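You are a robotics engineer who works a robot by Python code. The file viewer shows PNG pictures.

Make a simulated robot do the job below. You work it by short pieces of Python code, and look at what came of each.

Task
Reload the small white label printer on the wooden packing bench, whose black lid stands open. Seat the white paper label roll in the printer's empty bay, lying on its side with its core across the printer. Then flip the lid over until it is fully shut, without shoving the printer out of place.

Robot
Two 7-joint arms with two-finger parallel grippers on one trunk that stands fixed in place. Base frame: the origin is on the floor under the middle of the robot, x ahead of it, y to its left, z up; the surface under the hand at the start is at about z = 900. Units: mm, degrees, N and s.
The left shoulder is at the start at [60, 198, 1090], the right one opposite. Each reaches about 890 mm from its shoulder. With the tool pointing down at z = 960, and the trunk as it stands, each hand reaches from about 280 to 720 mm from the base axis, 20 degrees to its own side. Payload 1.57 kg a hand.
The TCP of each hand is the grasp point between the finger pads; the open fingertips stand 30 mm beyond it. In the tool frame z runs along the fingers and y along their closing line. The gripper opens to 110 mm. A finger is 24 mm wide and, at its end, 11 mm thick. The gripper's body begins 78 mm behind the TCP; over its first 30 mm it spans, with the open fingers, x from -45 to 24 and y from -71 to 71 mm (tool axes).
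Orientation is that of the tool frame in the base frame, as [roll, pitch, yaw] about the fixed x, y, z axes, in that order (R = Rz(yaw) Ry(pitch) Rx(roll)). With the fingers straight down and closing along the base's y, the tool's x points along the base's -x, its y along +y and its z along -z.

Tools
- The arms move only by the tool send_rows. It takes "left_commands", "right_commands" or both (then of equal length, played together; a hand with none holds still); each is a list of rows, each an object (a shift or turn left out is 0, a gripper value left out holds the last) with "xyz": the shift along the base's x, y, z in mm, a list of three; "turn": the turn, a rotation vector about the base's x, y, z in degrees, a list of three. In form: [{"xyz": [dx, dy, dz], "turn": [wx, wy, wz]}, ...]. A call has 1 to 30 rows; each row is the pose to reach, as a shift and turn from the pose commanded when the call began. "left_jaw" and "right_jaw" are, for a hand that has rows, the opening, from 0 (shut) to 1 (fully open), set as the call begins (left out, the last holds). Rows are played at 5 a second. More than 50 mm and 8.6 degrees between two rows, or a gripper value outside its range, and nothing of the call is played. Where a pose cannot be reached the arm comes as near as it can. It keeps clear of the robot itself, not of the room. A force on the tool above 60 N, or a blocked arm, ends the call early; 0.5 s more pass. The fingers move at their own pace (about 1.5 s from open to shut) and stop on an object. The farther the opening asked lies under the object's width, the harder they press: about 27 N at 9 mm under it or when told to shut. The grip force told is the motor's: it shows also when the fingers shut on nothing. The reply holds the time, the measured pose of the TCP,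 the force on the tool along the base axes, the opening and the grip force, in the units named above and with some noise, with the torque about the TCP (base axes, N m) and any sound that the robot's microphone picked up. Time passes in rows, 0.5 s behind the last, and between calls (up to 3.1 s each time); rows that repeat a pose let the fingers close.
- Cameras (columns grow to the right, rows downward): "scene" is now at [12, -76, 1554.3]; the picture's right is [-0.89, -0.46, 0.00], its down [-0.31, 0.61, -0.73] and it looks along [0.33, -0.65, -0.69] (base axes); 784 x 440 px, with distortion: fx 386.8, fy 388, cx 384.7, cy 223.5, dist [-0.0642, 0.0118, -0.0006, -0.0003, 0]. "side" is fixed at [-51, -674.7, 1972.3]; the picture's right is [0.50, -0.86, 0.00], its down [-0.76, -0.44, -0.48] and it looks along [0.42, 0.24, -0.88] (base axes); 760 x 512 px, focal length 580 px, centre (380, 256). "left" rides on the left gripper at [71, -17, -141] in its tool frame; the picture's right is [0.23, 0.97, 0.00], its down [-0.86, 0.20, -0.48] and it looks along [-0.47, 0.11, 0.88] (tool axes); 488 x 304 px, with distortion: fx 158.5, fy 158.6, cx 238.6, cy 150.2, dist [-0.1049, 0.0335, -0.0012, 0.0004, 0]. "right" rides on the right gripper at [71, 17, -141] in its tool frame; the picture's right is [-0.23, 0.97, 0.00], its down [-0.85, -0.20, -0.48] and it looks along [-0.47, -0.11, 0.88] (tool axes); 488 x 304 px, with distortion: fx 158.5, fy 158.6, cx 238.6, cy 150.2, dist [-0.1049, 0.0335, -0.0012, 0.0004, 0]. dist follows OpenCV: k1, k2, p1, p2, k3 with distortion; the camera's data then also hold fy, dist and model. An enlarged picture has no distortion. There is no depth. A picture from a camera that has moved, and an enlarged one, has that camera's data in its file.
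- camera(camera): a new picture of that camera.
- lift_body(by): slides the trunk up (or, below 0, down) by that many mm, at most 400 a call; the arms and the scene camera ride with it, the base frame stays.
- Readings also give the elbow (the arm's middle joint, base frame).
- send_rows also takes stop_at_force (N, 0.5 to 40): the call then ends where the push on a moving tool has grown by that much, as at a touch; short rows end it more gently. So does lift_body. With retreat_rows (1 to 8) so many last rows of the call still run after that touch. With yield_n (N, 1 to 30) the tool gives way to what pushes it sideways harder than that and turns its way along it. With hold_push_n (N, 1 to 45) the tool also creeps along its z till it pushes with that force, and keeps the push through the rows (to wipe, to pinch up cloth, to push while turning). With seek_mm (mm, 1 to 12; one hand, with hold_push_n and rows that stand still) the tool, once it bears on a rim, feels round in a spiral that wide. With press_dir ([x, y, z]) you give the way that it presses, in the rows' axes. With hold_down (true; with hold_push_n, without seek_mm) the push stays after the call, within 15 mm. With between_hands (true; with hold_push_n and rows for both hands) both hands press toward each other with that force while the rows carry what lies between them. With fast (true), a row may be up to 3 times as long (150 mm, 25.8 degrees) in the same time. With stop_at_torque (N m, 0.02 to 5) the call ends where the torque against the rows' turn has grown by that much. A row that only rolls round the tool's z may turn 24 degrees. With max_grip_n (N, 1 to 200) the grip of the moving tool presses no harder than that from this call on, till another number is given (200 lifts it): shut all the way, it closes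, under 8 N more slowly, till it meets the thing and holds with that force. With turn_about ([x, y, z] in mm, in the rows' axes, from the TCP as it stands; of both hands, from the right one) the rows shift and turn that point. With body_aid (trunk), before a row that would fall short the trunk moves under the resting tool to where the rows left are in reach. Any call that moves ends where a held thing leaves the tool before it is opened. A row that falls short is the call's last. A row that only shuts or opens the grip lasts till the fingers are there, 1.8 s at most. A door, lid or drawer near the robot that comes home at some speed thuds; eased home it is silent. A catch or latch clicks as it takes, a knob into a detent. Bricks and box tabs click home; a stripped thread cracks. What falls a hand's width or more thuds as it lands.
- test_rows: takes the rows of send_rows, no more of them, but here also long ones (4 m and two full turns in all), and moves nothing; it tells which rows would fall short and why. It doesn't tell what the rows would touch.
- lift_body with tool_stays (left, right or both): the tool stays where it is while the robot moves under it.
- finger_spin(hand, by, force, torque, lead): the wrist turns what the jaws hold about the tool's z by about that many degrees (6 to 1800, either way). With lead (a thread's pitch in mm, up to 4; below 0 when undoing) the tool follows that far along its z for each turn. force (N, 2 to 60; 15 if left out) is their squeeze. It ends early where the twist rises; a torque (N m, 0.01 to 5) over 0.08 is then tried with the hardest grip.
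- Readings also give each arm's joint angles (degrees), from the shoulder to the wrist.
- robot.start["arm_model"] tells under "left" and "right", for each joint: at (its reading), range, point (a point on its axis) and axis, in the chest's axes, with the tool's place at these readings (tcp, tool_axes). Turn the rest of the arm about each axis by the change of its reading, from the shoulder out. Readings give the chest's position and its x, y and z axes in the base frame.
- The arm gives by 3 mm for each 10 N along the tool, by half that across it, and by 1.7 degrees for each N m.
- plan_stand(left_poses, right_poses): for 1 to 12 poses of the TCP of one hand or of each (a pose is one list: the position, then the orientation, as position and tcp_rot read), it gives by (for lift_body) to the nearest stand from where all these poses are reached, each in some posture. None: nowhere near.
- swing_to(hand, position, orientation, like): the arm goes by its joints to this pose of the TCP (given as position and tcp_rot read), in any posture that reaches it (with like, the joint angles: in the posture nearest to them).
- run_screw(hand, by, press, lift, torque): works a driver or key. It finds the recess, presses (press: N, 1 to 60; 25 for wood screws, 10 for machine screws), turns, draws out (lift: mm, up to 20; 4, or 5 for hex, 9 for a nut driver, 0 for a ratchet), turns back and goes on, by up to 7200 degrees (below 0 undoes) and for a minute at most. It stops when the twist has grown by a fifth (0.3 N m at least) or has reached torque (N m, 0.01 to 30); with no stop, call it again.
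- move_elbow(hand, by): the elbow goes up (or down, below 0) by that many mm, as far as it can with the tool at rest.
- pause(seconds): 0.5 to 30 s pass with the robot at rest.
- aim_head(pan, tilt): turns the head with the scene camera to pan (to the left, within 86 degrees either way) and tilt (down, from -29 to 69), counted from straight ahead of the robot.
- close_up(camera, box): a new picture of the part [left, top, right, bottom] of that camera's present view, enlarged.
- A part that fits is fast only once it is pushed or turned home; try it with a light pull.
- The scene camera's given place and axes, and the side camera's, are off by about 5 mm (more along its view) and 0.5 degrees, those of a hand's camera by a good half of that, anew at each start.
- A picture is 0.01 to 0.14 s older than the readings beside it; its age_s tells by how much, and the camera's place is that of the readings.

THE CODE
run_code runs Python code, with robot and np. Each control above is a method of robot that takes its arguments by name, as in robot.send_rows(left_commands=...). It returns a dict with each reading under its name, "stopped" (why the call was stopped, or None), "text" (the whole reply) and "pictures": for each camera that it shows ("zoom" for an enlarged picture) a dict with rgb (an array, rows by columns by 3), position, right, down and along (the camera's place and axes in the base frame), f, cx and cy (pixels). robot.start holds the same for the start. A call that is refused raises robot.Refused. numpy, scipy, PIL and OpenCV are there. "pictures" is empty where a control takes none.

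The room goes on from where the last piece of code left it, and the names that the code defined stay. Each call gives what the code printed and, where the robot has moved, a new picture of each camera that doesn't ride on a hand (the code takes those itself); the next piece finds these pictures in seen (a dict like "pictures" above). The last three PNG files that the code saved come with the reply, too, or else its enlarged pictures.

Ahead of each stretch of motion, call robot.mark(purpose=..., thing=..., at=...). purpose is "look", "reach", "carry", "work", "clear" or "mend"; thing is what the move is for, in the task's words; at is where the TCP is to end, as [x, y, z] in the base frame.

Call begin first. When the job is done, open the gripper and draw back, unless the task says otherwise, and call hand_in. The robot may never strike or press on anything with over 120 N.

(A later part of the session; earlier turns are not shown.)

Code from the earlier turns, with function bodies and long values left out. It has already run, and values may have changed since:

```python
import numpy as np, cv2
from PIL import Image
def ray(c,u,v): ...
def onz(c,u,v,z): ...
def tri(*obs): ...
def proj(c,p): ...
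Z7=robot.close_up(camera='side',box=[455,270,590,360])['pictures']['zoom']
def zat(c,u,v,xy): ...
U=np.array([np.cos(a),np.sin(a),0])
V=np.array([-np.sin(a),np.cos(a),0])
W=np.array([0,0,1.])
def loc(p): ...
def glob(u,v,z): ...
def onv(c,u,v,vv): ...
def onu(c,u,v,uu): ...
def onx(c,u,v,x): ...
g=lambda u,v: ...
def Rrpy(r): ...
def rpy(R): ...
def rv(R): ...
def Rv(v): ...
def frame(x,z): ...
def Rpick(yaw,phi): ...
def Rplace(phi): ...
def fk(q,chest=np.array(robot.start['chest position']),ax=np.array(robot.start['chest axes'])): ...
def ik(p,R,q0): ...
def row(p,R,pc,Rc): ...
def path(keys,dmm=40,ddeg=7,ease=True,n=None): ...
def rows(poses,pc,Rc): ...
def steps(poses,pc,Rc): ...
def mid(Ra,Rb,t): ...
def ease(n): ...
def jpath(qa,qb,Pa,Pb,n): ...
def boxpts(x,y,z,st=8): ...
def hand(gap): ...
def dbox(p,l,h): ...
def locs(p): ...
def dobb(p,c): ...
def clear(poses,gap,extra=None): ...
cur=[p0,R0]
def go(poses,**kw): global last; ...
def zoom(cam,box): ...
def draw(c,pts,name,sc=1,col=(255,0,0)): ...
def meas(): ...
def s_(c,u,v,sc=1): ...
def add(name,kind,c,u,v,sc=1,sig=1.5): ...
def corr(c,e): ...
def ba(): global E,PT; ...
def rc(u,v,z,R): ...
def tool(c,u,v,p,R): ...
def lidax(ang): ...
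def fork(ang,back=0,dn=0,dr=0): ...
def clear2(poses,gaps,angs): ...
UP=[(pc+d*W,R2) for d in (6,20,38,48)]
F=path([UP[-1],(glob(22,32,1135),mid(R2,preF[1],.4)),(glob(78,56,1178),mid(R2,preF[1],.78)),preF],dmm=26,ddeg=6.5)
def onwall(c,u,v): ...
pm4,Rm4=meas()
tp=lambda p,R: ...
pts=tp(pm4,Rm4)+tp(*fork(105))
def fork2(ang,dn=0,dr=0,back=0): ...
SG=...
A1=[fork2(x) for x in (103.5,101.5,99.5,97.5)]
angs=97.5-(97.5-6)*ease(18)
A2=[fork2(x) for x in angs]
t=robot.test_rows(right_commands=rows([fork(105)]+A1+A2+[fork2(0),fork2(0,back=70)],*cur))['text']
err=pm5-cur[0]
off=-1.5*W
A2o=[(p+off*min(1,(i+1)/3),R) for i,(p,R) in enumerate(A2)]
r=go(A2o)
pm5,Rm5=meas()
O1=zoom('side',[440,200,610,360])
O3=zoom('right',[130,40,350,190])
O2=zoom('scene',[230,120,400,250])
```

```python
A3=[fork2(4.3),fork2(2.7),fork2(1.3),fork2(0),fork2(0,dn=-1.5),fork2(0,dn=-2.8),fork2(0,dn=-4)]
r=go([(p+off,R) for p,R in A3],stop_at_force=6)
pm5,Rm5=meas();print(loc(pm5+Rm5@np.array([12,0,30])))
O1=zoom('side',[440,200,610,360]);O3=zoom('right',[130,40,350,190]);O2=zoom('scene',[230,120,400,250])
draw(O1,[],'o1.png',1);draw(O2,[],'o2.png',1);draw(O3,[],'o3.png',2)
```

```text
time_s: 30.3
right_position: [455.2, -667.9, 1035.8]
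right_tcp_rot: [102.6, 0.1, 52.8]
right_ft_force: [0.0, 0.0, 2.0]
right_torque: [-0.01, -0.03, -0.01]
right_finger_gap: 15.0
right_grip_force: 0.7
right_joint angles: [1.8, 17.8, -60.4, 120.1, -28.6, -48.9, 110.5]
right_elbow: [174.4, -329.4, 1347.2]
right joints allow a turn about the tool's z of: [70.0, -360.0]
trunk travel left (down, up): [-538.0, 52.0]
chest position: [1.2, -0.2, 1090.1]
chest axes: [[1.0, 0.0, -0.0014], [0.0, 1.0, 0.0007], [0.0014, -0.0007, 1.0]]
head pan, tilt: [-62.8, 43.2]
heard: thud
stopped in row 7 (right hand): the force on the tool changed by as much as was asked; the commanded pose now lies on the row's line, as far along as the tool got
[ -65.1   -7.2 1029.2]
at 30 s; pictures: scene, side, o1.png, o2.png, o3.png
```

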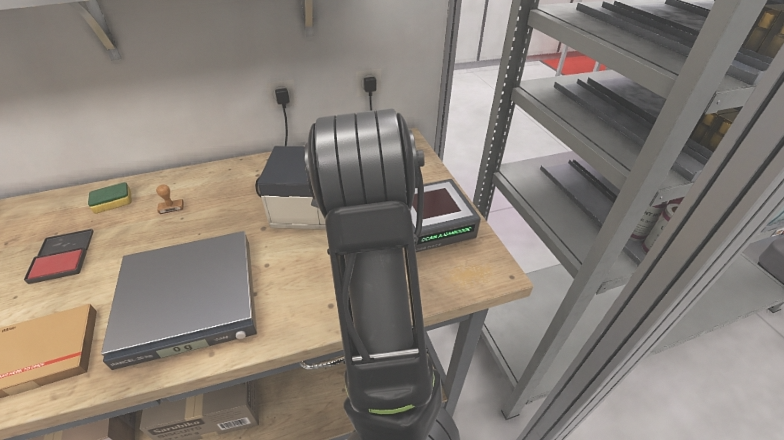

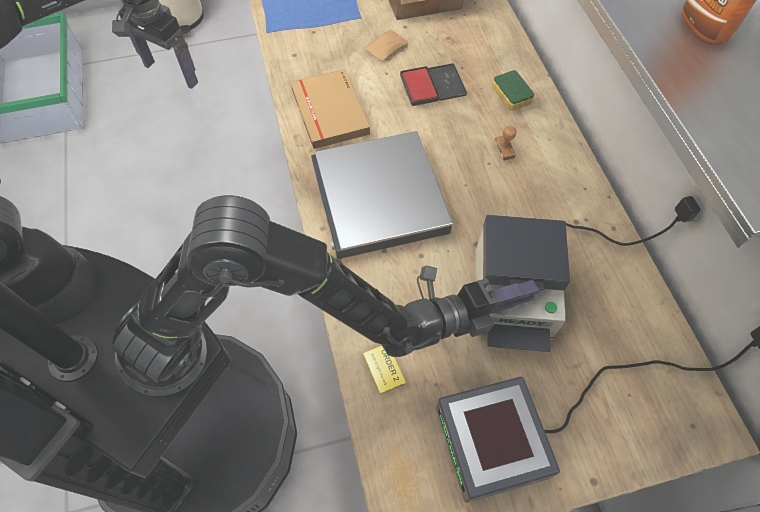

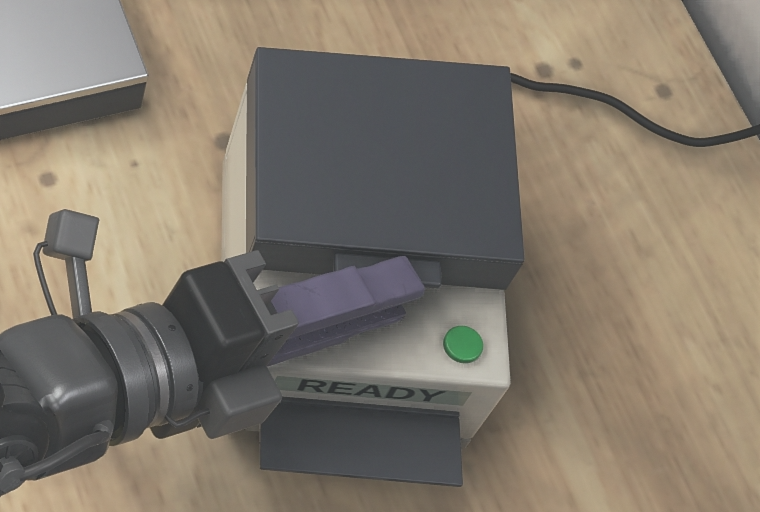

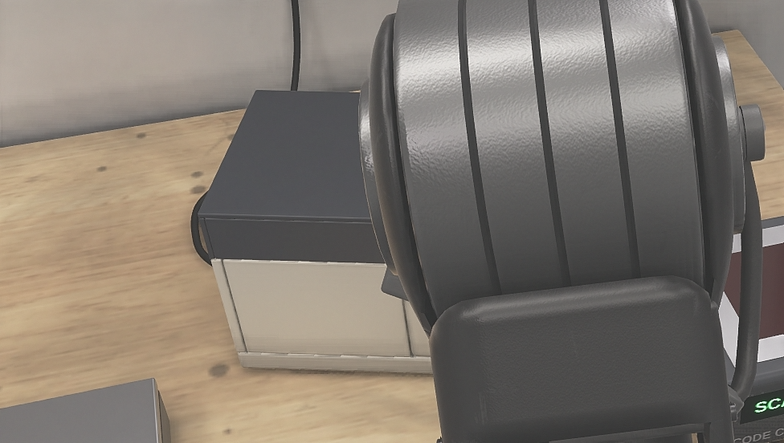

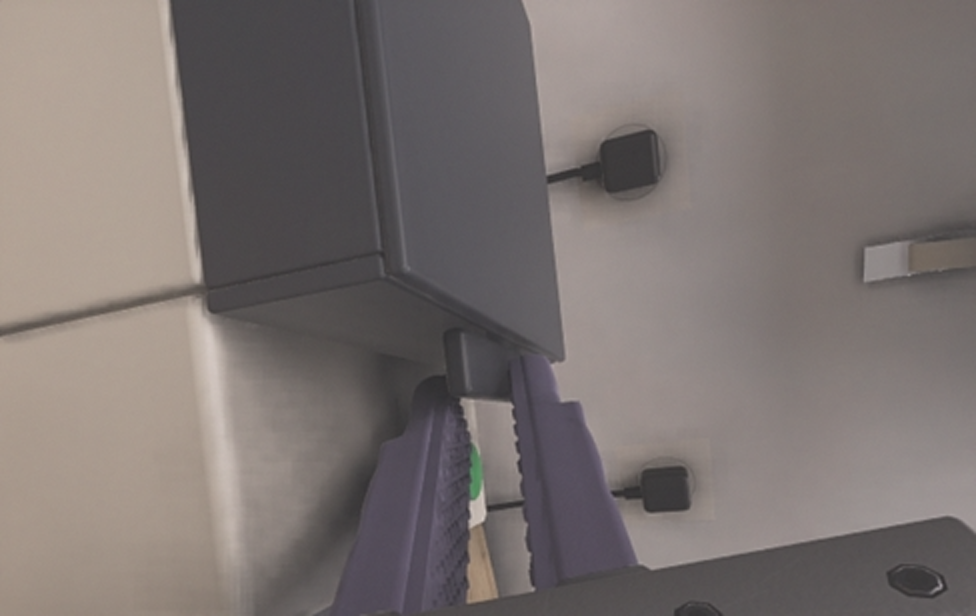

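```python
pc,Rc=cur[0].copy(),cur[1].copy()
D1=[(pc-a_*U+b_*V+c_*W,Rc) for a_,b_,c_ in ((3,2,1.2),(12,9,1.8),(22,19,3),(28,30,16),(30,42,38))]
Rend=Rv(25*SG*Rc[:,0])@Rc
D2=path([D1[-1],(pc-30*U+125*V+105*W,Rend)],n=7)
print(clear2(D1,[15]*5,[0]*5),clear2(D2,np.clip(15+75*0.2*np.arange(2,9),15,110),[0]*7))
t=robot.test_rows(right_commands=rows(D1+D2,*cur))['text'];print(t)
if 'every row' in t:
    robot.mark(purpose='clear',thing="printer's black lid",at=D2[-1][0].tolist())
    r=go(D1)
    if r['stopped'] is None:r=go(D2,right_jaw=1.0)
    O1=zoom('side',[455,270,590,360]);O2=zoom('scene',[230,120,400,250]);O3=robot.camera(camera='right')['pictures']['right']
    Image.fromarray(np.hstack([Z7['rgb'],O1['rgb']])).save('o1.png');draw(O2,[],'o2.png',1);draw(O3,[],'o3.png',2)
```

```text
{'scale': 178.0, 'scanner': 60.0, 'printer': 9.0, 'tray': 30.0, 'button': 26.0, 'lid': 7.0, 'tab': 3.0, 'table': 92.0} {'scale': 216.0, 'scanner': 88.0, 'printer': 35.0, 'tray': 66.0, 'button': 82.0, 'lid': 38.0, 'tab': 31.0, 'table': 136.0}
every row is in reach
time_s: 31.8
right_position: [411.5, -641.3, 1073.5]
right_tcp_rot: [102.7, 0.0, 52.7]
right_ft_force: [-0.6, -0.6, 0.8]
right_torque: [0.02, 0.04, -0.06]
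right_finger_gap: 14.6
right_grip_force: 0.0
right_joint angles: [-4.7, -5.9, -61.5, 129.4, -28.9, -38.4, 92.2]
right_elbow: [49.5, -332.2, 1372.2]
right joints allow a turn about the tool's z of: [200.0, -270.0]
trunk travel left (down, up): [-538.0, 52.0]
chest position: [1.0, -0.3, 1090.1]
chest axes: [[1.0, 0.0001, -0.0012], [-0.0001, 1.0, 0.0008], [0.0012, -0.0008, 1.0]]
head pan, tilt: [-62.8, 43.2]
time_s: 33.5
right_position: [375.0, -566.4, 1139.2]
right_tcp_rot: [128.1, 0.2, 52.8]
right_ft_force: [0.3, 0.1, 0.4]
right_torque: [0.04, -0.02, 0.01]
right_finger_gap: 109.7
right_grip_force: 0.1
right_joint angles: [48.7, -26.3, 2.0, 125.4, 2.8, 15.4, 70.3]
right_elbow: [-6.6, -225.0, 1389.9]
right joints allow a turn about the tool's z of: [160.0, -300.0]
trunk travel left (down, up): [-538.0, 52.0]
chest position: [0.8, -0.0, 1090.1]
chest axes: [[1.0, 0.0, -0.001], [0.0, 1.0, 0.0004], [0.001, -0.0004, 1.0]]
head pan, tilt: [-62.8, 43.2]
at 34 s; pictures: scene, side, o1.png, o2.png, o3.png
```

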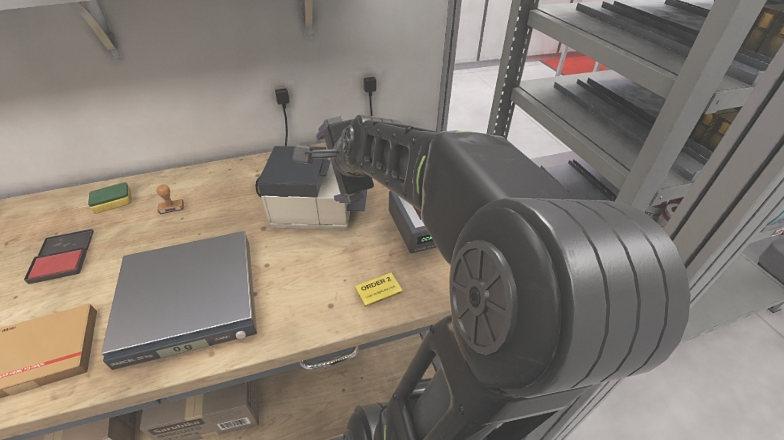

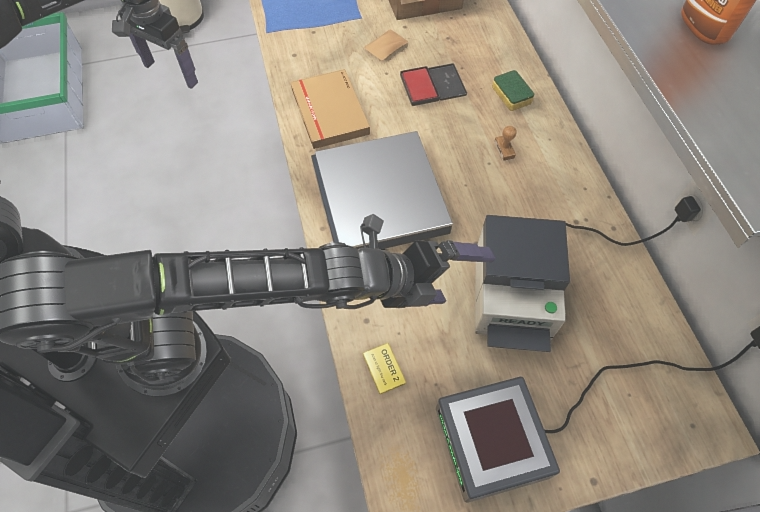

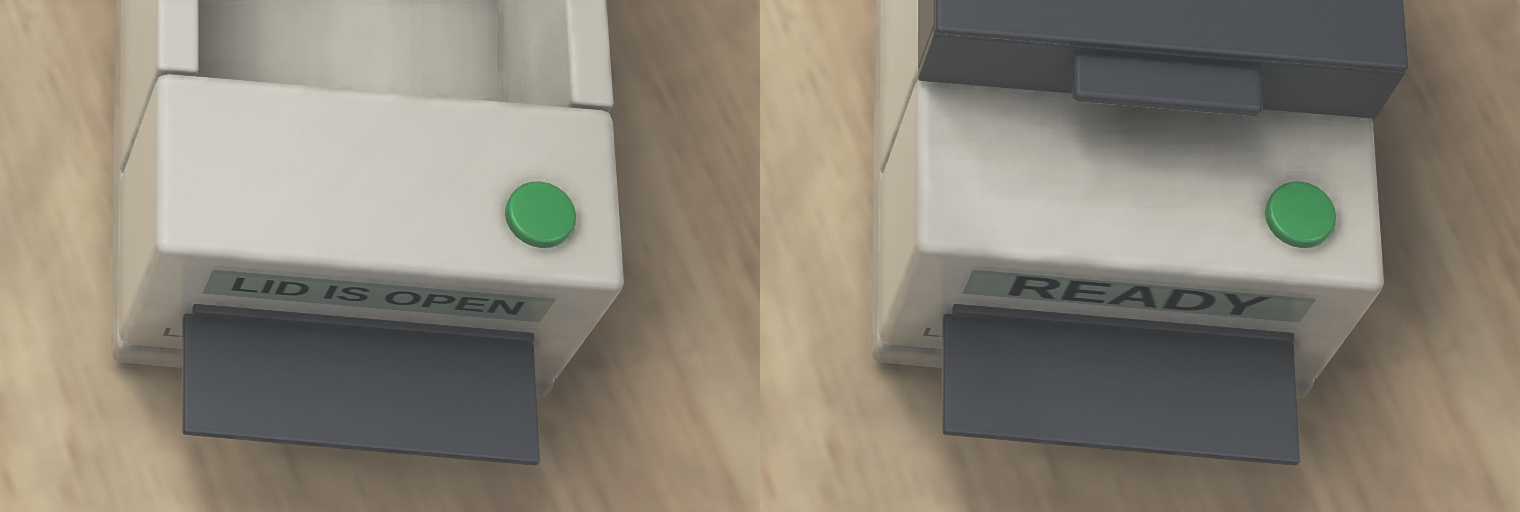

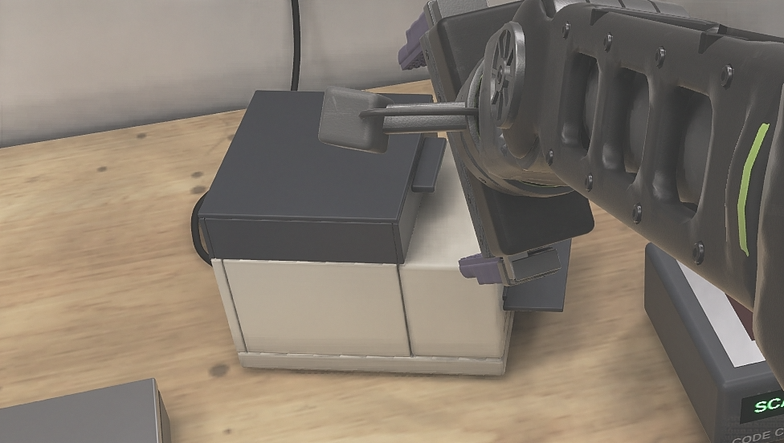

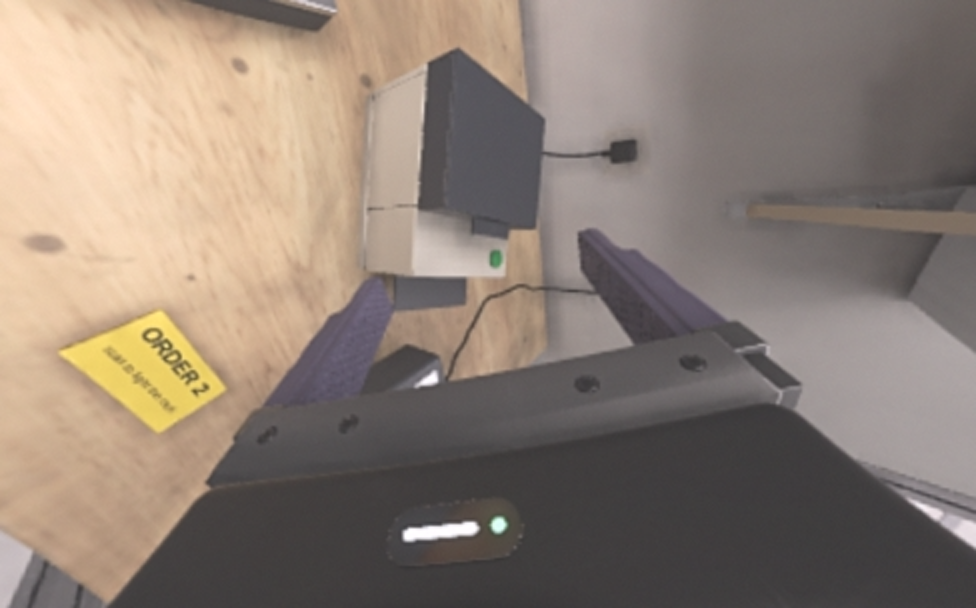

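Request:
hand_in()

```text
Handed in.
```

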